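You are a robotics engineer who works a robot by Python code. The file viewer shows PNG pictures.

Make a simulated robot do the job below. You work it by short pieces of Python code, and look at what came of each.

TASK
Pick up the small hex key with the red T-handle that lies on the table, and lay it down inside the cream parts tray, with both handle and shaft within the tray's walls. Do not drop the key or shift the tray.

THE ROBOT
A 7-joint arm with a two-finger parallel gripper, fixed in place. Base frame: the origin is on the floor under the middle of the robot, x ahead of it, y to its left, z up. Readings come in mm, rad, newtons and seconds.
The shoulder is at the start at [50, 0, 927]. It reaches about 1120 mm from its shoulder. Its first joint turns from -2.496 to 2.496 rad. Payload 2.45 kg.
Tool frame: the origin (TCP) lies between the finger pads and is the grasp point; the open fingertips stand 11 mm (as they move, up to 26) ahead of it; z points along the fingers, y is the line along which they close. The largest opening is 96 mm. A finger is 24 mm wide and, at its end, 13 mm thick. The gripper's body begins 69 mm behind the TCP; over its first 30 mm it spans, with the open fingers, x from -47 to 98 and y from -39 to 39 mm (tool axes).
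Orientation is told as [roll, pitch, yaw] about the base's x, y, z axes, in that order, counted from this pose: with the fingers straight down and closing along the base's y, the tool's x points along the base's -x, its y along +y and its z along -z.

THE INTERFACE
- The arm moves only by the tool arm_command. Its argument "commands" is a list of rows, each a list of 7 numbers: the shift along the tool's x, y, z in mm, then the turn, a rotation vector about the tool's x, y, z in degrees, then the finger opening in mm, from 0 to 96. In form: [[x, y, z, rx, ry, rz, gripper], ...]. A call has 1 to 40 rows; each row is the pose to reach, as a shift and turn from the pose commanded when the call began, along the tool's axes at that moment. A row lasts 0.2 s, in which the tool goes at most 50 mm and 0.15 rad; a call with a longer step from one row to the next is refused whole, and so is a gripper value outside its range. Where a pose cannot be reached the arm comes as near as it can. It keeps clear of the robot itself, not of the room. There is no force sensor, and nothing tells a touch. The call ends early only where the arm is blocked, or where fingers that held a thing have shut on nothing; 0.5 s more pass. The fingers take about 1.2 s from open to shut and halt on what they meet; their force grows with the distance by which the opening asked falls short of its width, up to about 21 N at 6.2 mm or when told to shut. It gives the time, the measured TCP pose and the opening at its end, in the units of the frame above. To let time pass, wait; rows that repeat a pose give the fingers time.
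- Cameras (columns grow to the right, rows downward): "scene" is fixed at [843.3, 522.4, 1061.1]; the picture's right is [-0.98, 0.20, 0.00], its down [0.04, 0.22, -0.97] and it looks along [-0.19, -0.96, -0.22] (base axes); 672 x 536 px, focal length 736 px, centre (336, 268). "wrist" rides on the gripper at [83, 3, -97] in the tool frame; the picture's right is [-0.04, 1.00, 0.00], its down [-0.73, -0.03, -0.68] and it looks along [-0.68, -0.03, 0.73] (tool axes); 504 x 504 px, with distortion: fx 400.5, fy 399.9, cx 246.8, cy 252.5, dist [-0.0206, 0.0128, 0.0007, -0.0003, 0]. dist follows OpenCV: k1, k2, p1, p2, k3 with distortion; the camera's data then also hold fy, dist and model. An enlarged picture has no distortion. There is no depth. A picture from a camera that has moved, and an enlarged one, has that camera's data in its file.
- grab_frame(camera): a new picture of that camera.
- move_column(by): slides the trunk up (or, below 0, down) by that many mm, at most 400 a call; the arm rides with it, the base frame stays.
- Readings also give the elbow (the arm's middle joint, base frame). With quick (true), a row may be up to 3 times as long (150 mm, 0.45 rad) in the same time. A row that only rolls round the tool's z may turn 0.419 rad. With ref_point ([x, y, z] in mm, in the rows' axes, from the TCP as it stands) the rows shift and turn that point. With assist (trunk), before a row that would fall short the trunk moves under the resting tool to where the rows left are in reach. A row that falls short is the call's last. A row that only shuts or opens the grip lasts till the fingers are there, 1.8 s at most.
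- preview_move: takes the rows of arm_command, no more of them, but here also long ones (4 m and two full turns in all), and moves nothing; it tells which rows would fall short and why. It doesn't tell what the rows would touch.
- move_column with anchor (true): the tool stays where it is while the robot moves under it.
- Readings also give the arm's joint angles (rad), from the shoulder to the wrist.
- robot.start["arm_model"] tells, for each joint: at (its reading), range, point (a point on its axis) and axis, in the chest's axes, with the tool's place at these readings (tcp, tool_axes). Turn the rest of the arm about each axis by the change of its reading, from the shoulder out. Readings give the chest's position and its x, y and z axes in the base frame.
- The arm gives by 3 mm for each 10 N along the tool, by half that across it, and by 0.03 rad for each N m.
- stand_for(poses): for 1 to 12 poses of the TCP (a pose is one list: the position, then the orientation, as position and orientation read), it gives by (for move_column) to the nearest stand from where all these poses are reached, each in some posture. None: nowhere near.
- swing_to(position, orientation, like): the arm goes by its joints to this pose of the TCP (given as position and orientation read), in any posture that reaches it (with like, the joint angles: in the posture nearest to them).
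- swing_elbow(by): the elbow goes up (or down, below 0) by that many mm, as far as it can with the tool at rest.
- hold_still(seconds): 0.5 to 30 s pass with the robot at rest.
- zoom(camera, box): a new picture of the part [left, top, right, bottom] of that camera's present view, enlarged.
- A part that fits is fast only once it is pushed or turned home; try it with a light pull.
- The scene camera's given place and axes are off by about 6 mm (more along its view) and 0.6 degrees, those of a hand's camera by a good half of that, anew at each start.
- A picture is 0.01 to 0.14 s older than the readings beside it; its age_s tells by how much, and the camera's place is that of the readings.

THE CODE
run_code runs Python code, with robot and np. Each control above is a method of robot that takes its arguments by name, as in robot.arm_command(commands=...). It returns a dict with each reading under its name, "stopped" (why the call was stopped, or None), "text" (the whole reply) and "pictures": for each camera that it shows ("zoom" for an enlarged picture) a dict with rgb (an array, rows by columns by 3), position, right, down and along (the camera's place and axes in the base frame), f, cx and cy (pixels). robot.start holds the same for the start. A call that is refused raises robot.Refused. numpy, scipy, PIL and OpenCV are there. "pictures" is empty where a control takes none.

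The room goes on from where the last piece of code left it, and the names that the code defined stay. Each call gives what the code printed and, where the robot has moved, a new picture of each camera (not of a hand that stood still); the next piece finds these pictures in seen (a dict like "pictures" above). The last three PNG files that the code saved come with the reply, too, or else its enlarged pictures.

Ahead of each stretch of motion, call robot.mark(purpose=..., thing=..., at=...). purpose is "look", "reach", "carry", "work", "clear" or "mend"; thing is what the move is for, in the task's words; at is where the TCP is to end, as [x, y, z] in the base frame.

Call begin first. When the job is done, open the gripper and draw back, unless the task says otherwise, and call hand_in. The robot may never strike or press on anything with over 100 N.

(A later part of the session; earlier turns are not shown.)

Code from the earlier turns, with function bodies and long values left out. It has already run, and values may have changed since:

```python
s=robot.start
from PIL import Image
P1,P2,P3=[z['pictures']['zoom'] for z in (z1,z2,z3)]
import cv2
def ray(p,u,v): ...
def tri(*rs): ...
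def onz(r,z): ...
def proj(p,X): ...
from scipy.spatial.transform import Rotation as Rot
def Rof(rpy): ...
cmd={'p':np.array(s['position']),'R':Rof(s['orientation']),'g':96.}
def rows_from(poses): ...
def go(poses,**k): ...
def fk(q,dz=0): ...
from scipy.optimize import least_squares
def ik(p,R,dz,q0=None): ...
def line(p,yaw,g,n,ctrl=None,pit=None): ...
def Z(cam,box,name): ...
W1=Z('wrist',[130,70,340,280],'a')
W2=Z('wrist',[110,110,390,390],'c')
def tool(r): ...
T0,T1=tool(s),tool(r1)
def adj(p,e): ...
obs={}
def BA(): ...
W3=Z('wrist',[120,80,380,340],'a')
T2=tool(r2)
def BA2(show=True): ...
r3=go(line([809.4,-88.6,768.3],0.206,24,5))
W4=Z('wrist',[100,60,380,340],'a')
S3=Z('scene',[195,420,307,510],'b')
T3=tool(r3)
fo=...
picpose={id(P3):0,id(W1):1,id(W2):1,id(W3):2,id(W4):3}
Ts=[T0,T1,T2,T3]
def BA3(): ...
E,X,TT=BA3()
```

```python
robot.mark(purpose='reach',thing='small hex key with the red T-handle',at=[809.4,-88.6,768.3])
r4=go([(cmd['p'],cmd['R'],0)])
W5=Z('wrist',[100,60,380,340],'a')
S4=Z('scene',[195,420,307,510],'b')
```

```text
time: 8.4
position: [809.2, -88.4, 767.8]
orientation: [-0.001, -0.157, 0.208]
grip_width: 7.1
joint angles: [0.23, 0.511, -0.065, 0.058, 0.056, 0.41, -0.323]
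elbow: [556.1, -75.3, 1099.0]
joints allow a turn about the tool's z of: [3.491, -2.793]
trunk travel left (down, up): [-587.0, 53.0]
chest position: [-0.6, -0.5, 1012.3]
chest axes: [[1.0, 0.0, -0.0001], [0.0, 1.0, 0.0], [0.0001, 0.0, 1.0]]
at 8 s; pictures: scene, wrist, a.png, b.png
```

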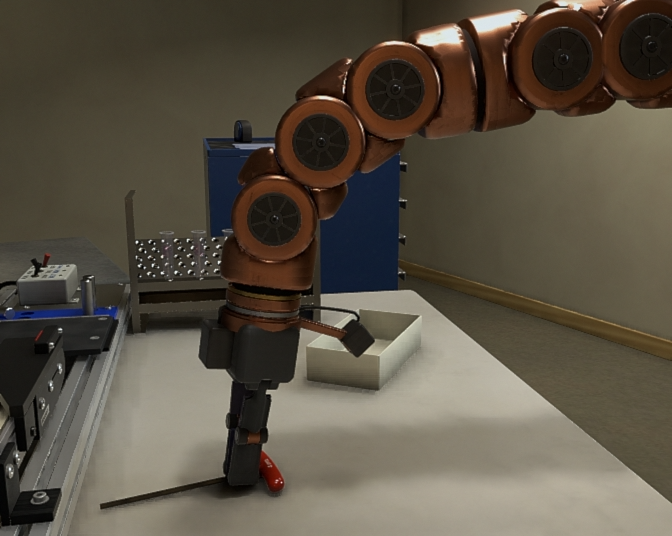

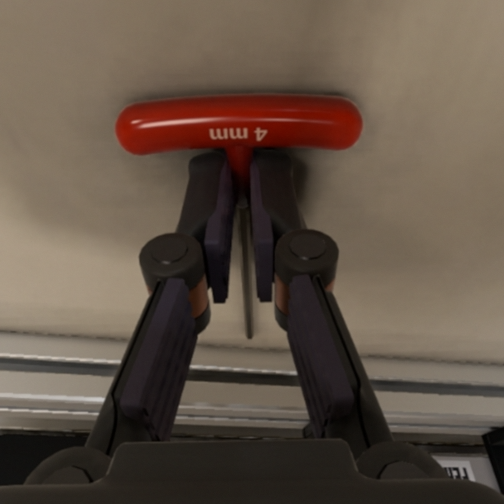

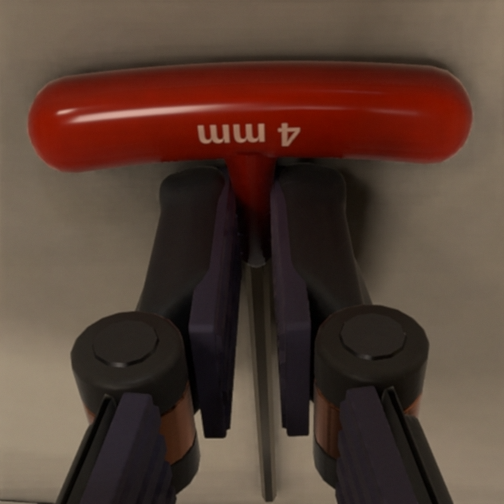

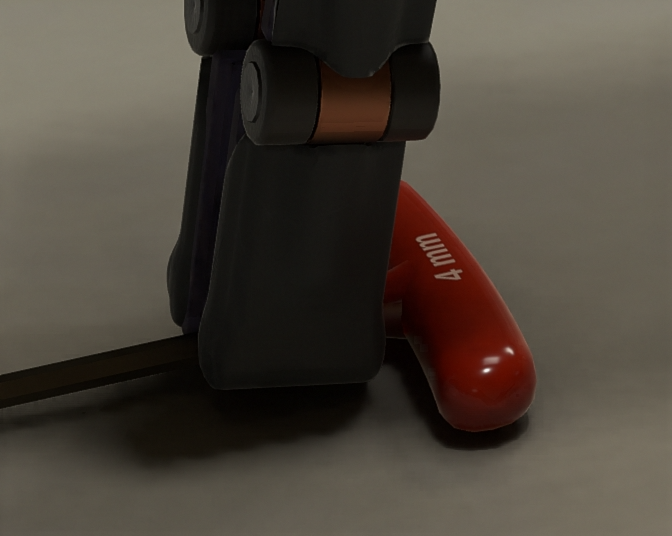

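```python
robot.mark(purpose='carry',thing='small hex key with the red T-handle',at=[802,-92,795])
r5=go(line([802,-92,795],0.206,0,5))
W6=Z('wrist',[100,60,380,340],'a')
S5=Z('scene',[85,380,305,535],'b')
```

```text
time: 9.8
position: [801.7, -91.0, 795.8]
orientation: [-0.001, -0.157, 0.208]
grip_width: 7.0
joint angles: [0.236, 0.482, -0.066, 0.086, 0.07, 0.403, -0.332]
elbow: [548.8, -79.3, 1130.9]
joints allow a turn about the tool's z of: [3.491, -2.793]
trunk travel left (down, up): [-587.0, 53.0]
chest position: [-0.6, -0.4, 1012.3]
chest axes: [[1.0, 0.0, -0.0001], [0.0, 1.0, -0.0001], [0.0001, 0.0001, 1.0]]
at 10 s; pictures: scene, wrist, a.png, b.png
```

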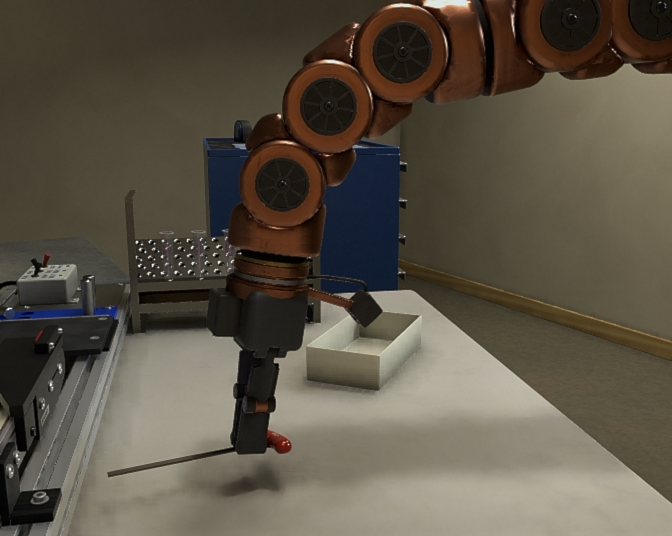

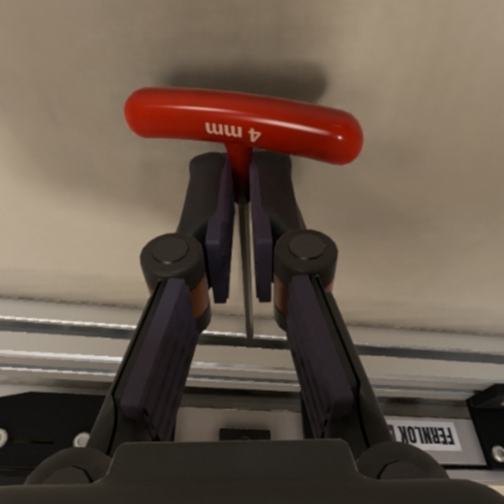

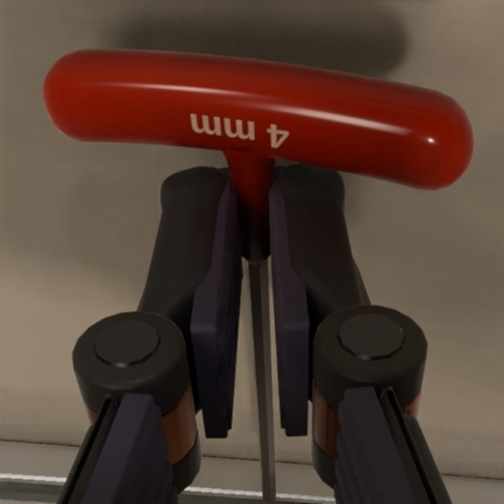

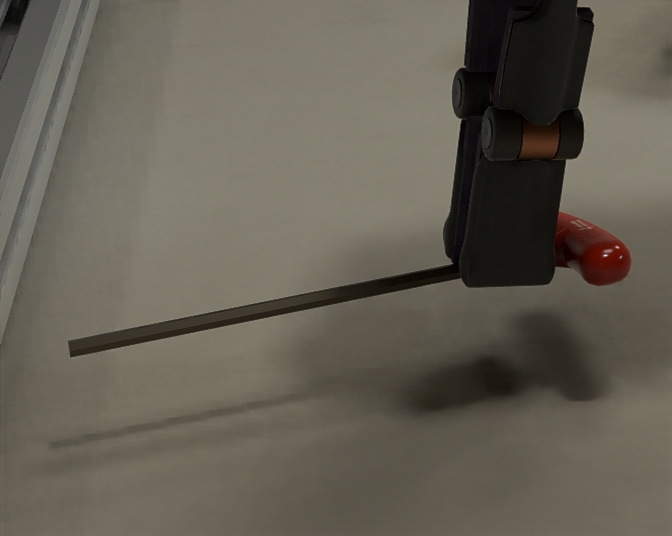

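```python
import time
time.sleep(1.0)
zz=robot.zoom(camera='wrist',box=[100,60,380,340]);W7=zz['pictures']['zoom'];print(zz['text'])
def red(p):
    a=p['rgb'].astype(int);m=(a[...,0]>1.9*a[...,1]+10)&(a[...,0]>1.9*a[...,2]+10);m[200:]=0
    y,x=np.nonzero(m);C=np.cov(x,y);return x.mean(),y.mean(),np.degrees(0.5*np.arctan2(2*C[0,1],C[0,0]-C[1,1]))
print(red(W5),red(W6),red(W7))
T5=tool(r5)
for n,a,b in [('tip',(70,348),(269,497)),('hR',(603,261),(425,140)),('four',(585,226),(279,136))]:
    Q,e=tri(ray(adj(S5,E['s']),*a),ray(adj(W6,E['w']),*b));print(n,Q,T5[1].T@(Q-T5[0]),e)
rim=np.array([X[f'rim{i}'] for i in range(4)]);c=rim.mean(0);ax=(rim[0]+rim[1]-rim[2]-rim[3])/2
print(c,np.linalg.norm(ax),np.arctan2(ax[1],ax[0]),np.linalg.norm(rim[0]-rim[1]),np.linalg.norm(rim[2]-rim[3]))
```

```text
1.79 times; it has an f, cx and cy of its own
(np.float64(252.7241333895269), np.float64(117.66534084922559), np.float64(-1.4708569807720437)) (np.float64(259.72162885650164), np.float64(116.04126220155206), np.float64(7.824905739998766)) (np.float64(259.78454174216404), np.float64(116.05511534196933), np.float64(7.82214957931866))
tip [922.43 -67.21 768.5 ] [-117.25   -1.6    46.21] [np.float64(0.14797885380602221), np.float64(0.14797885380616477)]
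hR [776.3  -69.03 779.19] [22.66 26.75 13.21] [np.float64(0.5768774440307055), np.float64(0.5768774440306061)]
four [778.94 -91.87 779.64] [24.7   3.86 12.44] [np.float64(0.43613566981508056), np.float64(0.4361356698148308)]
[ 628.22 -371.83  783.91] 180.6342203756267 0.9939633278927443 91.73424667038748 91.523039730648
at 10 s; pictures: 052_zoom.png
```

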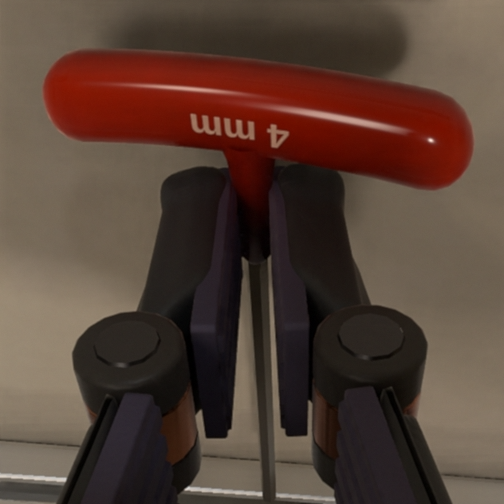

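```python
print('rack post',onz(ray(adj(s['pictures']['scene'],E['s']),320,322),740))
ps=line([603,-410.6,842],0.993,0,22,ctrl=[735,-190,895])
pv=robot.preview_move(commands=rows_from(ps))['text'];print(pv)
if 'every row' in pv:
    robot.mark(purpose='carry',thing='small hex key with the red T-handle',at=[603,-410.6,842])
    r6=go(ps)
    W8=Z('wrist',[80,0,420,340],'a')
    S6=Z('scene',[290,270,440,400],'b')
```

```text
rack post [ 658.21 -565.22  740.  ]
every row is in reach
time: 14.6
position: [603.2, -410.9, 840.9]
orientation: [0.003, -0.156, 0.986]
grip_width: 7.0
joint angles: [0.623, 0.414, 0.059, 0.152, 0.122, 0.438, -1.756]
elbow: [421.2, -308.5, 1197.6]
joints allow a turn about the tool's z of: [4.887, -1.571]
trunk travel left (down, up): [-587.0, 53.0]
chest position: [-0.7, -0.7, 1012.3]
chest axes: [[1.0, 0.0, 0.0], [0.0, 1.0, 0.0002], [0.0, -0.0002, 1.0]]
at 15 s; pictures: scene, wrist, a.png, b.png
```

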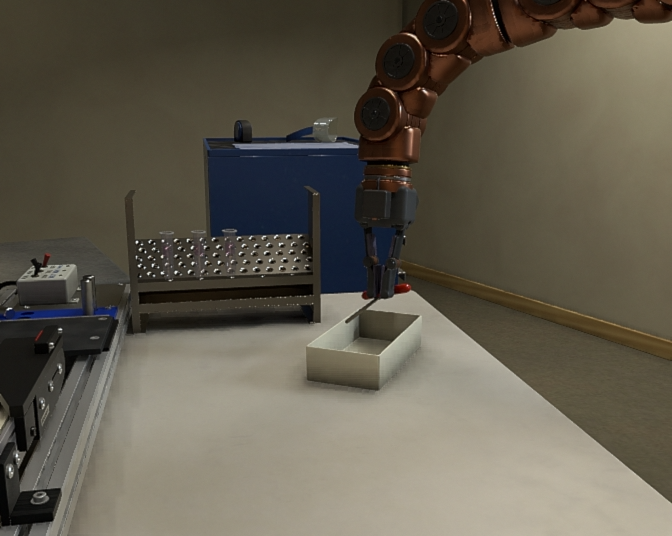

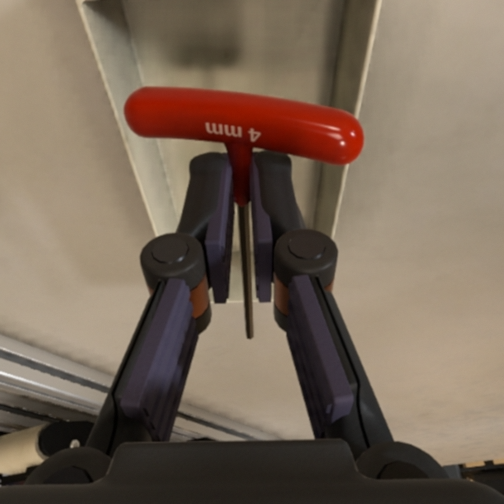

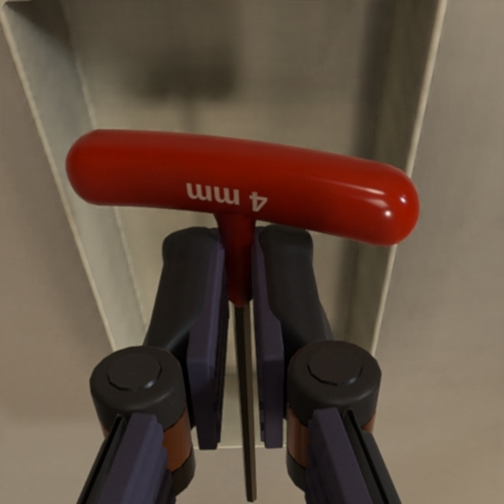

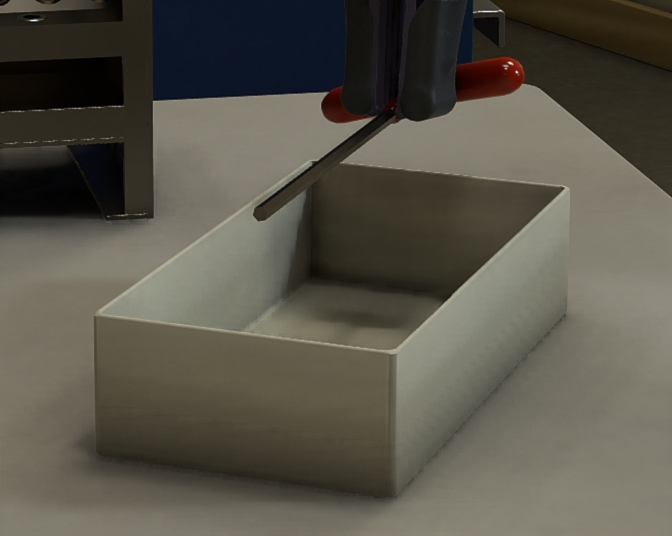

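```python
T6=tool(r6);A=adj(W8,E['w']);B=adj(S6,E['s'])
u=np.array([np.cos(.994),np.sin(.994),0]);v=np.array([-u[1],u[0],0])
tf=lambda Q:np.array([(Q-c)@u,(Q-c)@v,Q[2]])
print('rim model',[tf(q) for q in rim])
for q in [(2,20),(53,175),(108,340),(442,5),(413,160),(377,340),(230,447),(270,447)]: print(q,tf(onz(ray(A,*q),783.8)))
for n,a,b in [('tip',(260,213),(252,497)),('hR',(506,75),(385,207)),('hL',(337,105),(100,167))]:
    Q,e=tri(ray(B,*a),ray(A,*b));print(n,tf(Q),T6[1].T@(Q-T6[0]),np.round(e,1))
for n,q in [('tip',[-118,0,45.5]),('back',[34,0,17]),('R',[23,36,12]),('L',[23,-35,26])]: print(n,tf(T6[0]+T6[1]@q))
# floor
for a,b in [((312,209),(78,237))]: print('floor corner',tf(tri(ray(adj(P2,E['s']),*a),ray(adj(P3,E['w']),*b))[0]))
def onplane(r,n,d):
    o,dd=r;t=(d-(o-c)@n)/(dd@n);return o+t*dd
for q in [(312,209),(380,216),(455,224)]: print('floor edge',tf(onplane(ray(adj(P2,E['s']),*q),u,-89.3)))
for q in [(80,403),(240,427),(395,449)]: print('outer bottom',tf(onplane(ray(adj(P2,E['s']),*q),u,91)))
for q in [(78,237),(200,293),(335,357)]: print('floor edge w',tf(onplane(ray(adj(P3,E['w']),*q),v,-45)))
im=seen['wrist']['rgb'].copy();im=cv2.resize(im,None,fx=2,fy=2);cw=adj(seen['wrist'],E['w'])
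for i in range(4):
    for t in np.linspace(0,1,25):
        q=proj(cw,rim[i]*(1-t)+rim[(i+1)%4]*t)*2;cv2.circle(im,(int(q[0]),int(q[1])),2,(0,255,0),-1)
Image.fromarray(im).save('a.png')
```

```text
rim model [array([ 90.47, -45.87, 783.47]), array([ 90.16,  45.86, 784.07]), array([-90.17,  45.76, 784.2 ]), array([-90.46, -45.76, 783.9 ])]
(2, 20) [-88.07 -48.75 783.8 ]
(53, 175) [-50.72 -49.09 783.8 ]
(108, 340) [ 14.77 -49.43 783.8 ]
(442, 5) [-87.    44.37 783.8 ]
(413, 160) [-50.94  44.85 783.8 ]
(377, 340) [ 19.25  44.97 783.8 ]
(230, 447) [ 89.   -11.25 783.8 ]
(270, 447) [ 89.91   6.66 783.8 ]
tip [ 74.82  -1.17 815.45] [-115.8     0.     43.97] [0.1 0.1]
hR [-68.52  29.24 826.59] [24.31 29.36 10.75] [0.5 0.5]
hL [-69.   -28.68 810.52] [ 26.82 -28.6   26.44] [0.4 0.4]
tip [ 77.23  -1.19 814.29]
back [-77.34  -0.04 818.82]
R [-66.98  35.87 825.58]
L [-65.34 -35.11 811.54]
floor corner [-79.36 -41.41 746.8 ]
floor edge [-89.3  -44.34 742.97]
floor edge [-89.3 -21.2 743.4]
floor edge [-89.3    3.89 743.78]
outer bottom [ 91.   -45.27 740.7 ]
outer bottom [ 91.     1.6  740.66]
outer bottom [ 91.    45.32 740.98]
floor edge w [-78.21 -45.   743.11]
floor edge w [ -2.98 -45.   742.39]
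floor edge w [ 89.51 -45.   743.4 ]
at 15 s; pictures: a.png
```

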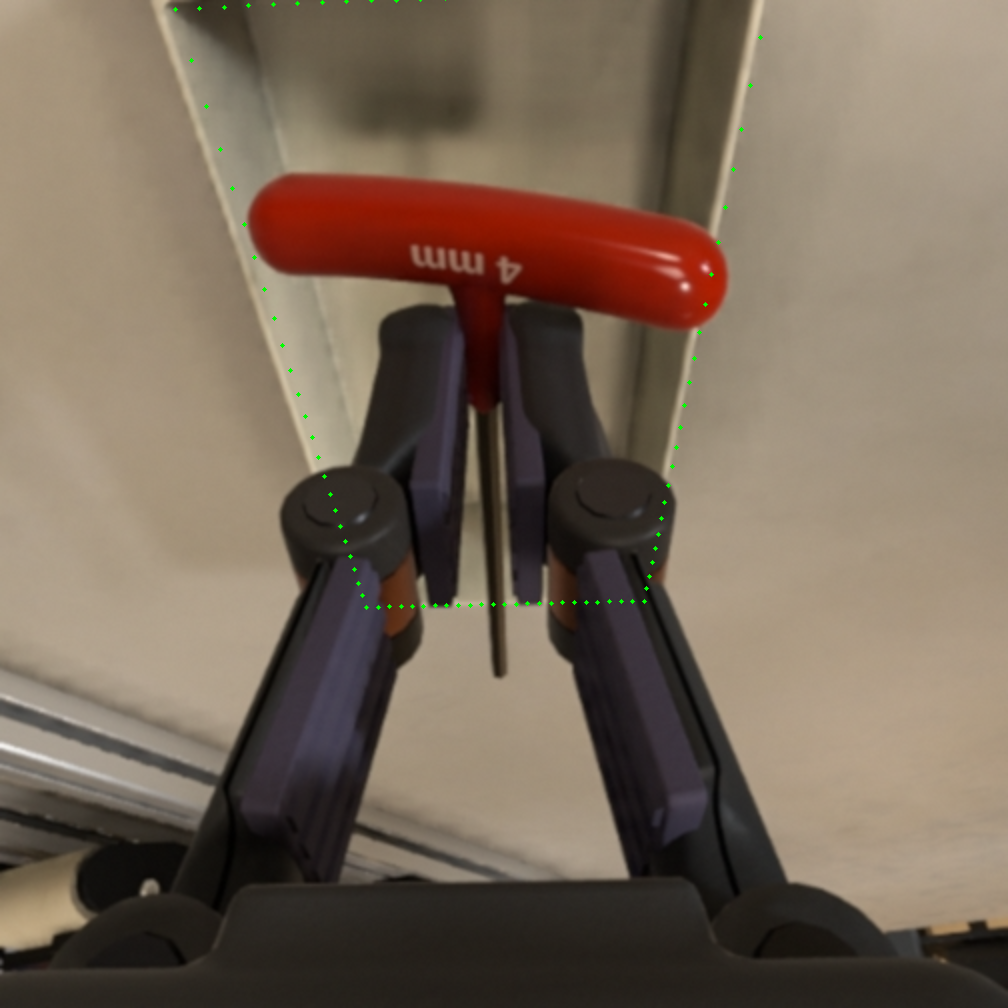

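```python
G=np.array([0,0,22.5])
Rf=Rot.from_rotvec(-0.11*u).as_matrix()@Rof([0,-0.148,0.997])
g0=cmd['p']+cmd['R']@G
g1=g0-1.8*v+0.8*u;g1[2]=750.6
rv=Rot.from_matrix(cmd['R'].T@Rf).as_rotvec();ps=[];n=12
for i in range(1,n+1):
    t=i/n;a=1-(1-t)**3*(1+3*t);b=min(1,a*1.3);b2=min(1,a*3)
    R=cmd['R']@Rot.from_rotvec(rv*b).as_matrix();g=g0+(g1-g0)*np.array([b2,b2,a]);ps.append((g-R@G,R,0))
pv=robot.preview_move(commands=rows_from(ps))['text'];print(pv,ps[-1][0])
if 'every row' in pv:
    robot.mark(purpose='carry',thing='small hex key with the red T-handle',at=[float(x) for x in ps[-1][0]])
    r7=go(ps);T7=tool(r7);print(tf(T7[0]+T7[1]@G))
    W9=Z('wrist',[100,60,380,340],'a');print(red(W6),red(W9))
    S7=Z('scene',[300,290,440,400],'b')
```

```text
every row is in reach [ 603.05 -409.36  772.72]
time: 17.1
position: [603.1, -409.6, 774.1]
orientation: [-0.115, -0.14, 1.008]
grip_width: 7.0
joint angles: [0.614, 0.414, 0.068, 0.218, 0.145, 0.312, -1.826]
elbow: [419.5, -310.4, 1169.0]
joints allow a turn about the tool's z of: [4.887, -1.222]
trunk travel left (down, up): [-587.0, 53.0]
chest position: [-0.8, -0.5, 1012.4]
chest axes: [[1.0, 0.0, 0.0001], [0.0, 1.0, 0.0], [-0.0001, 0.0, 1.0]]
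[-42.21  -2.08 751.97]
(np.float64(259.72162885650164), np.float64(116.04126220155206), np.float64(7.824905739998766)) (np.float64(270.7813583614591), np.float64(135.96102455037217), np.float64(3.7870133110911985))
at 17 s; pictures: scene, wrist, a.png, b.png
```

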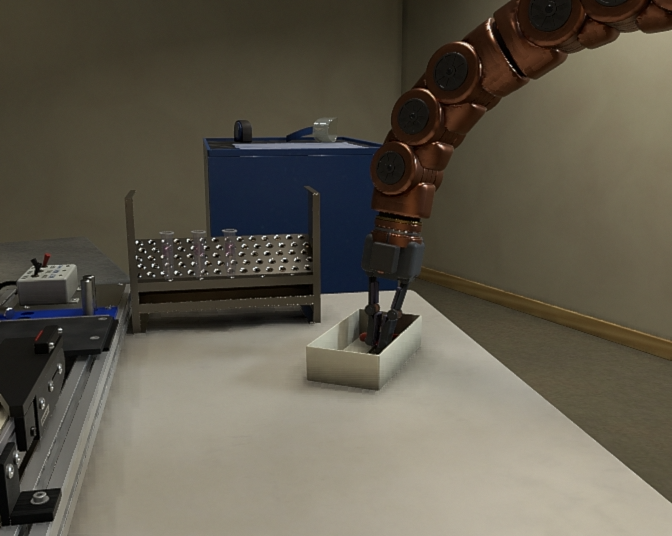

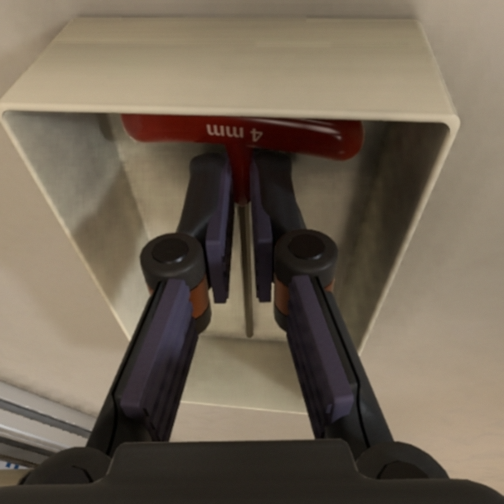

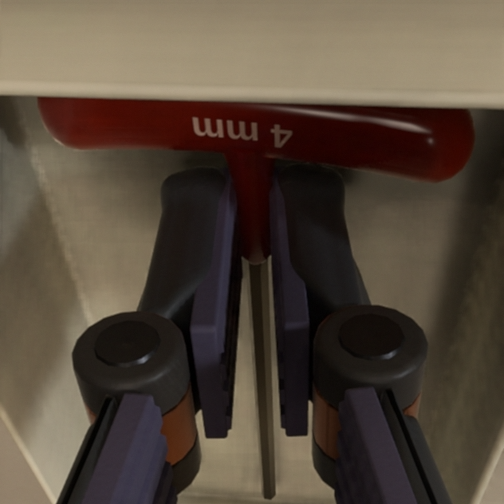

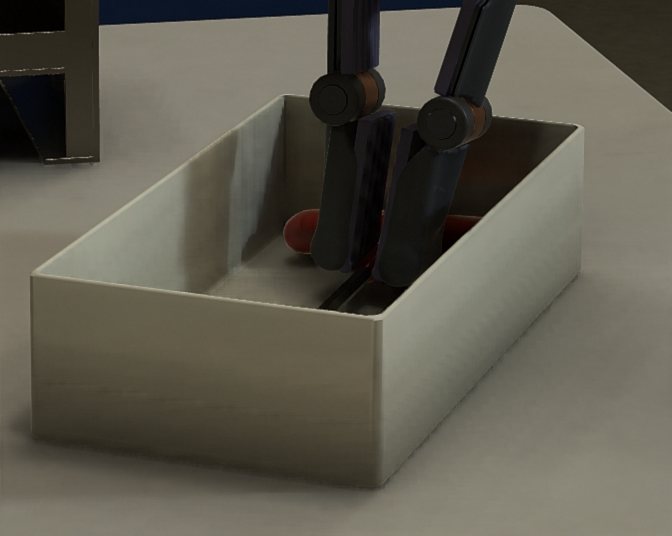

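```python
robot.mark(purpose='clear',thing='small hex key with the red T-handle',at=[float(x) for x in cmd['p']])
r8=go([(cmd['p'],cmd['R'],19)])
W10=Z('wrist',[100,60,380,360],'a')
S8=Z('scene',[300,290,440,400],'b')
```

```text
time: 17.9
position: [603.1, -409.8, 772.4]
orientation: [-0.113, -0.15, 1.017]
grip_width: 19.0
joint angles: [0.616, 0.415, 0.07, 0.216, 0.152, 0.316, -1.843]
elbow: [417.4, -310.1, 1164.9]
joints allow a turn about the tool's z of: [4.887, -1.222]
trunk travel left (down, up): [-587.0, 53.0]
chest position: [-0.7, -0.5, 1012.4]
chest axes: [[1.0, 0.0, 0.0], [0.0, 1.0, 0.0], [0.0, 0.0, 1.0]]
at 18 s; pictures: scene, wrist, a.png, b.png
```

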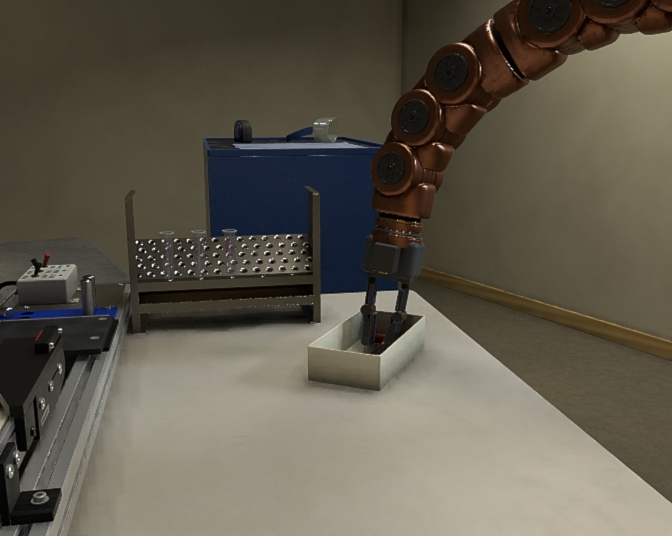

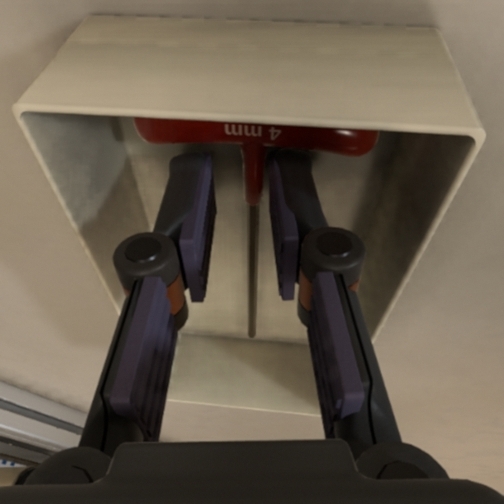

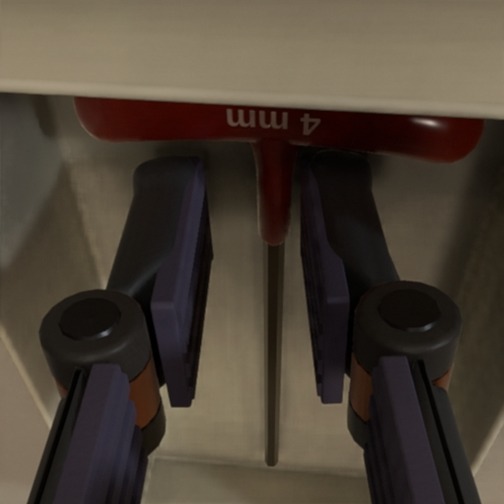

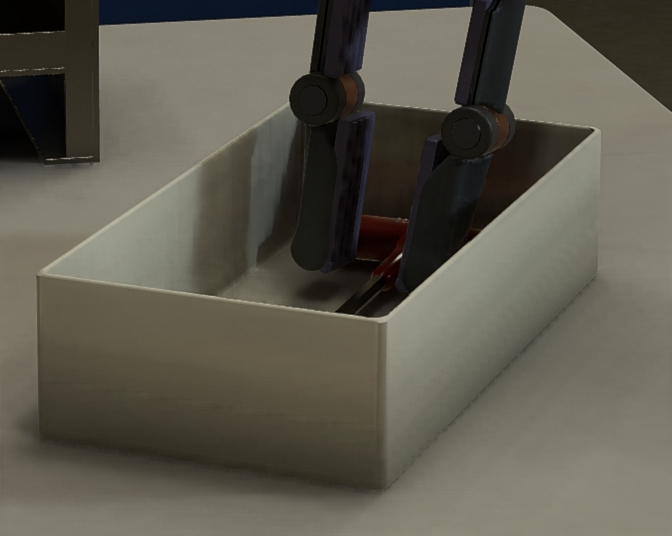

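```python
B7,B8=adj(S7,E['s']),adj(S8,E['s'])
for a,b in [((33,275),(39,275)),((381,318),(386,320)),((582,126),(598,129))]:
    print(tf(onz(ray(B7,*a),783.8)),tf(onz(ray(B8,*b),783.8)))
w7=adj(r7['pictures']['wrist'],E['w']) if r7['pictures'] else None
w8=adj(seen['wrist'],E['w'])
if w7: print([tf(onz(ray(w7,*q),783.8)) for q in [(0,106),(457,121)]])
print([tf(onz(ray(w8,*q),783.8)) for q in [(15,108),(483,134)]])
```

```text
[ 91.23 -45.87 783.8 ] [ 90.67 -44.47 783.8 ]
[ 89.46  45.65 783.8 ] [ 90.4   47.25 783.8 ]
[-92.21  45.24 783.8 ] [-90.91  50.35 783.8 ]
[array([-91.16, -43.38, 783.8 ]), array([-88.68,  50.75, 783.8 ])]
at 18 s; pictures: none, as the robot has not moved
```

```python
p0=cmd['p'].copy();Re=Rof([0,0,0.994]);rv=Rot.from_matrix(cmd['R'].T@Re).as_rotvec();ps=[];n=12
for i in range(1,n+1):
    t=i/n;a=0.5-0.5*np.cos(np.pi*t);dz=135*a
    b=np.clip((dz-45)/90,0,1);g=np.clip((t-0.45)/0.55,0,1)
    ps.append((p0+[0,0,dz]-10*u*b,cmd['R']@Rot.from_rotvec(rv*b).as_matrix(),19+71*g))
pv=robot.preview_move(commands=rows_from(ps))['text'];print(pv)
if 'every row' in pv:
    robot.mark(purpose='clear',thing='small hex key with the red T-handle',at=[float(x) for x in ps[-1][0]])
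    r9=go(ps)
    W11=Z('wrist',[100,0,380,280],'a')
    S9=Z('scene',[300,290,440,400],'b')
```

```text
every row is in reach
time: 20.7
position: [596.9, -417.4, 908.2]
orientation: [0.001, -0.001, 0.997]
grip_width: 90.2
joint angles: [0.637, 0.382, 0.01, 0.145, -0.009, 0.475, -1.649]
elbow: [424.3, -286.8, 1243.9]
joints allow a turn about the tool's z of: [4.887, -1.396]
trunk travel left (down, up): [-587.0, 53.0]
chest position: [-0.6, -0.6, 1012.3]
chest axes: [[1.0, 0.0, -0.0002], [0.0, 1.0, 0.0001], [0.0002, -0.0001, 1.0]]
at 21 s; pictures: scene, wrist, a.png, b.png
```

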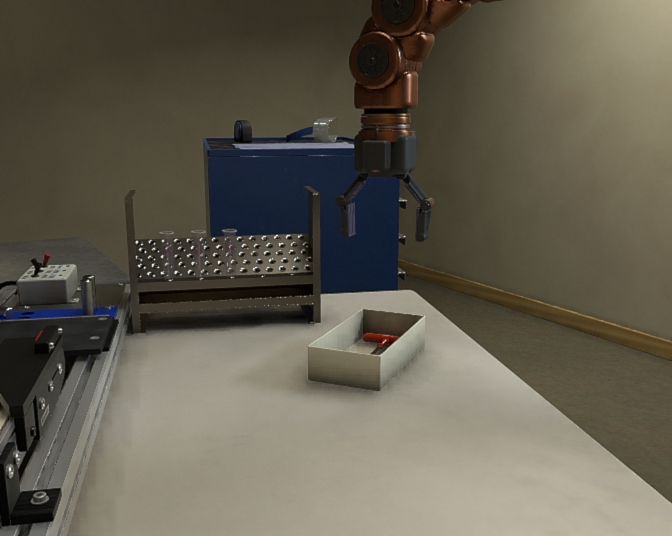

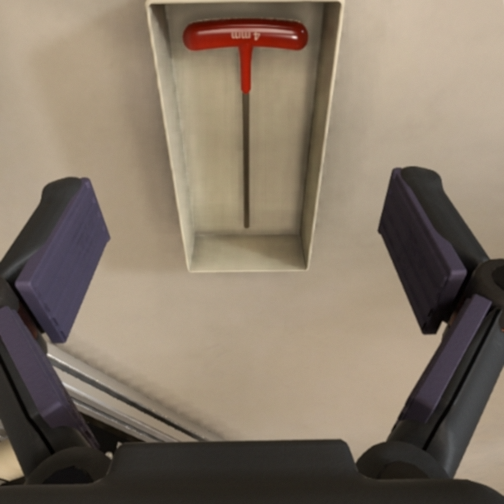

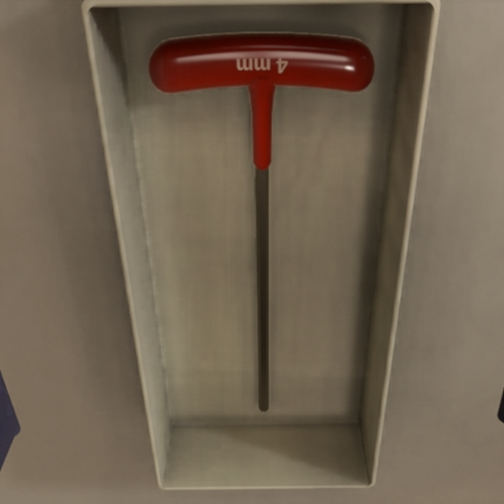

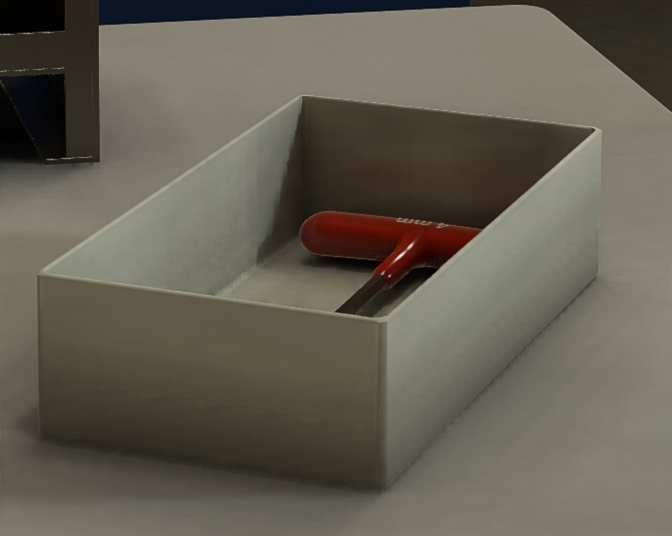

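Request:
hand_in()

```text
Handed in.
```

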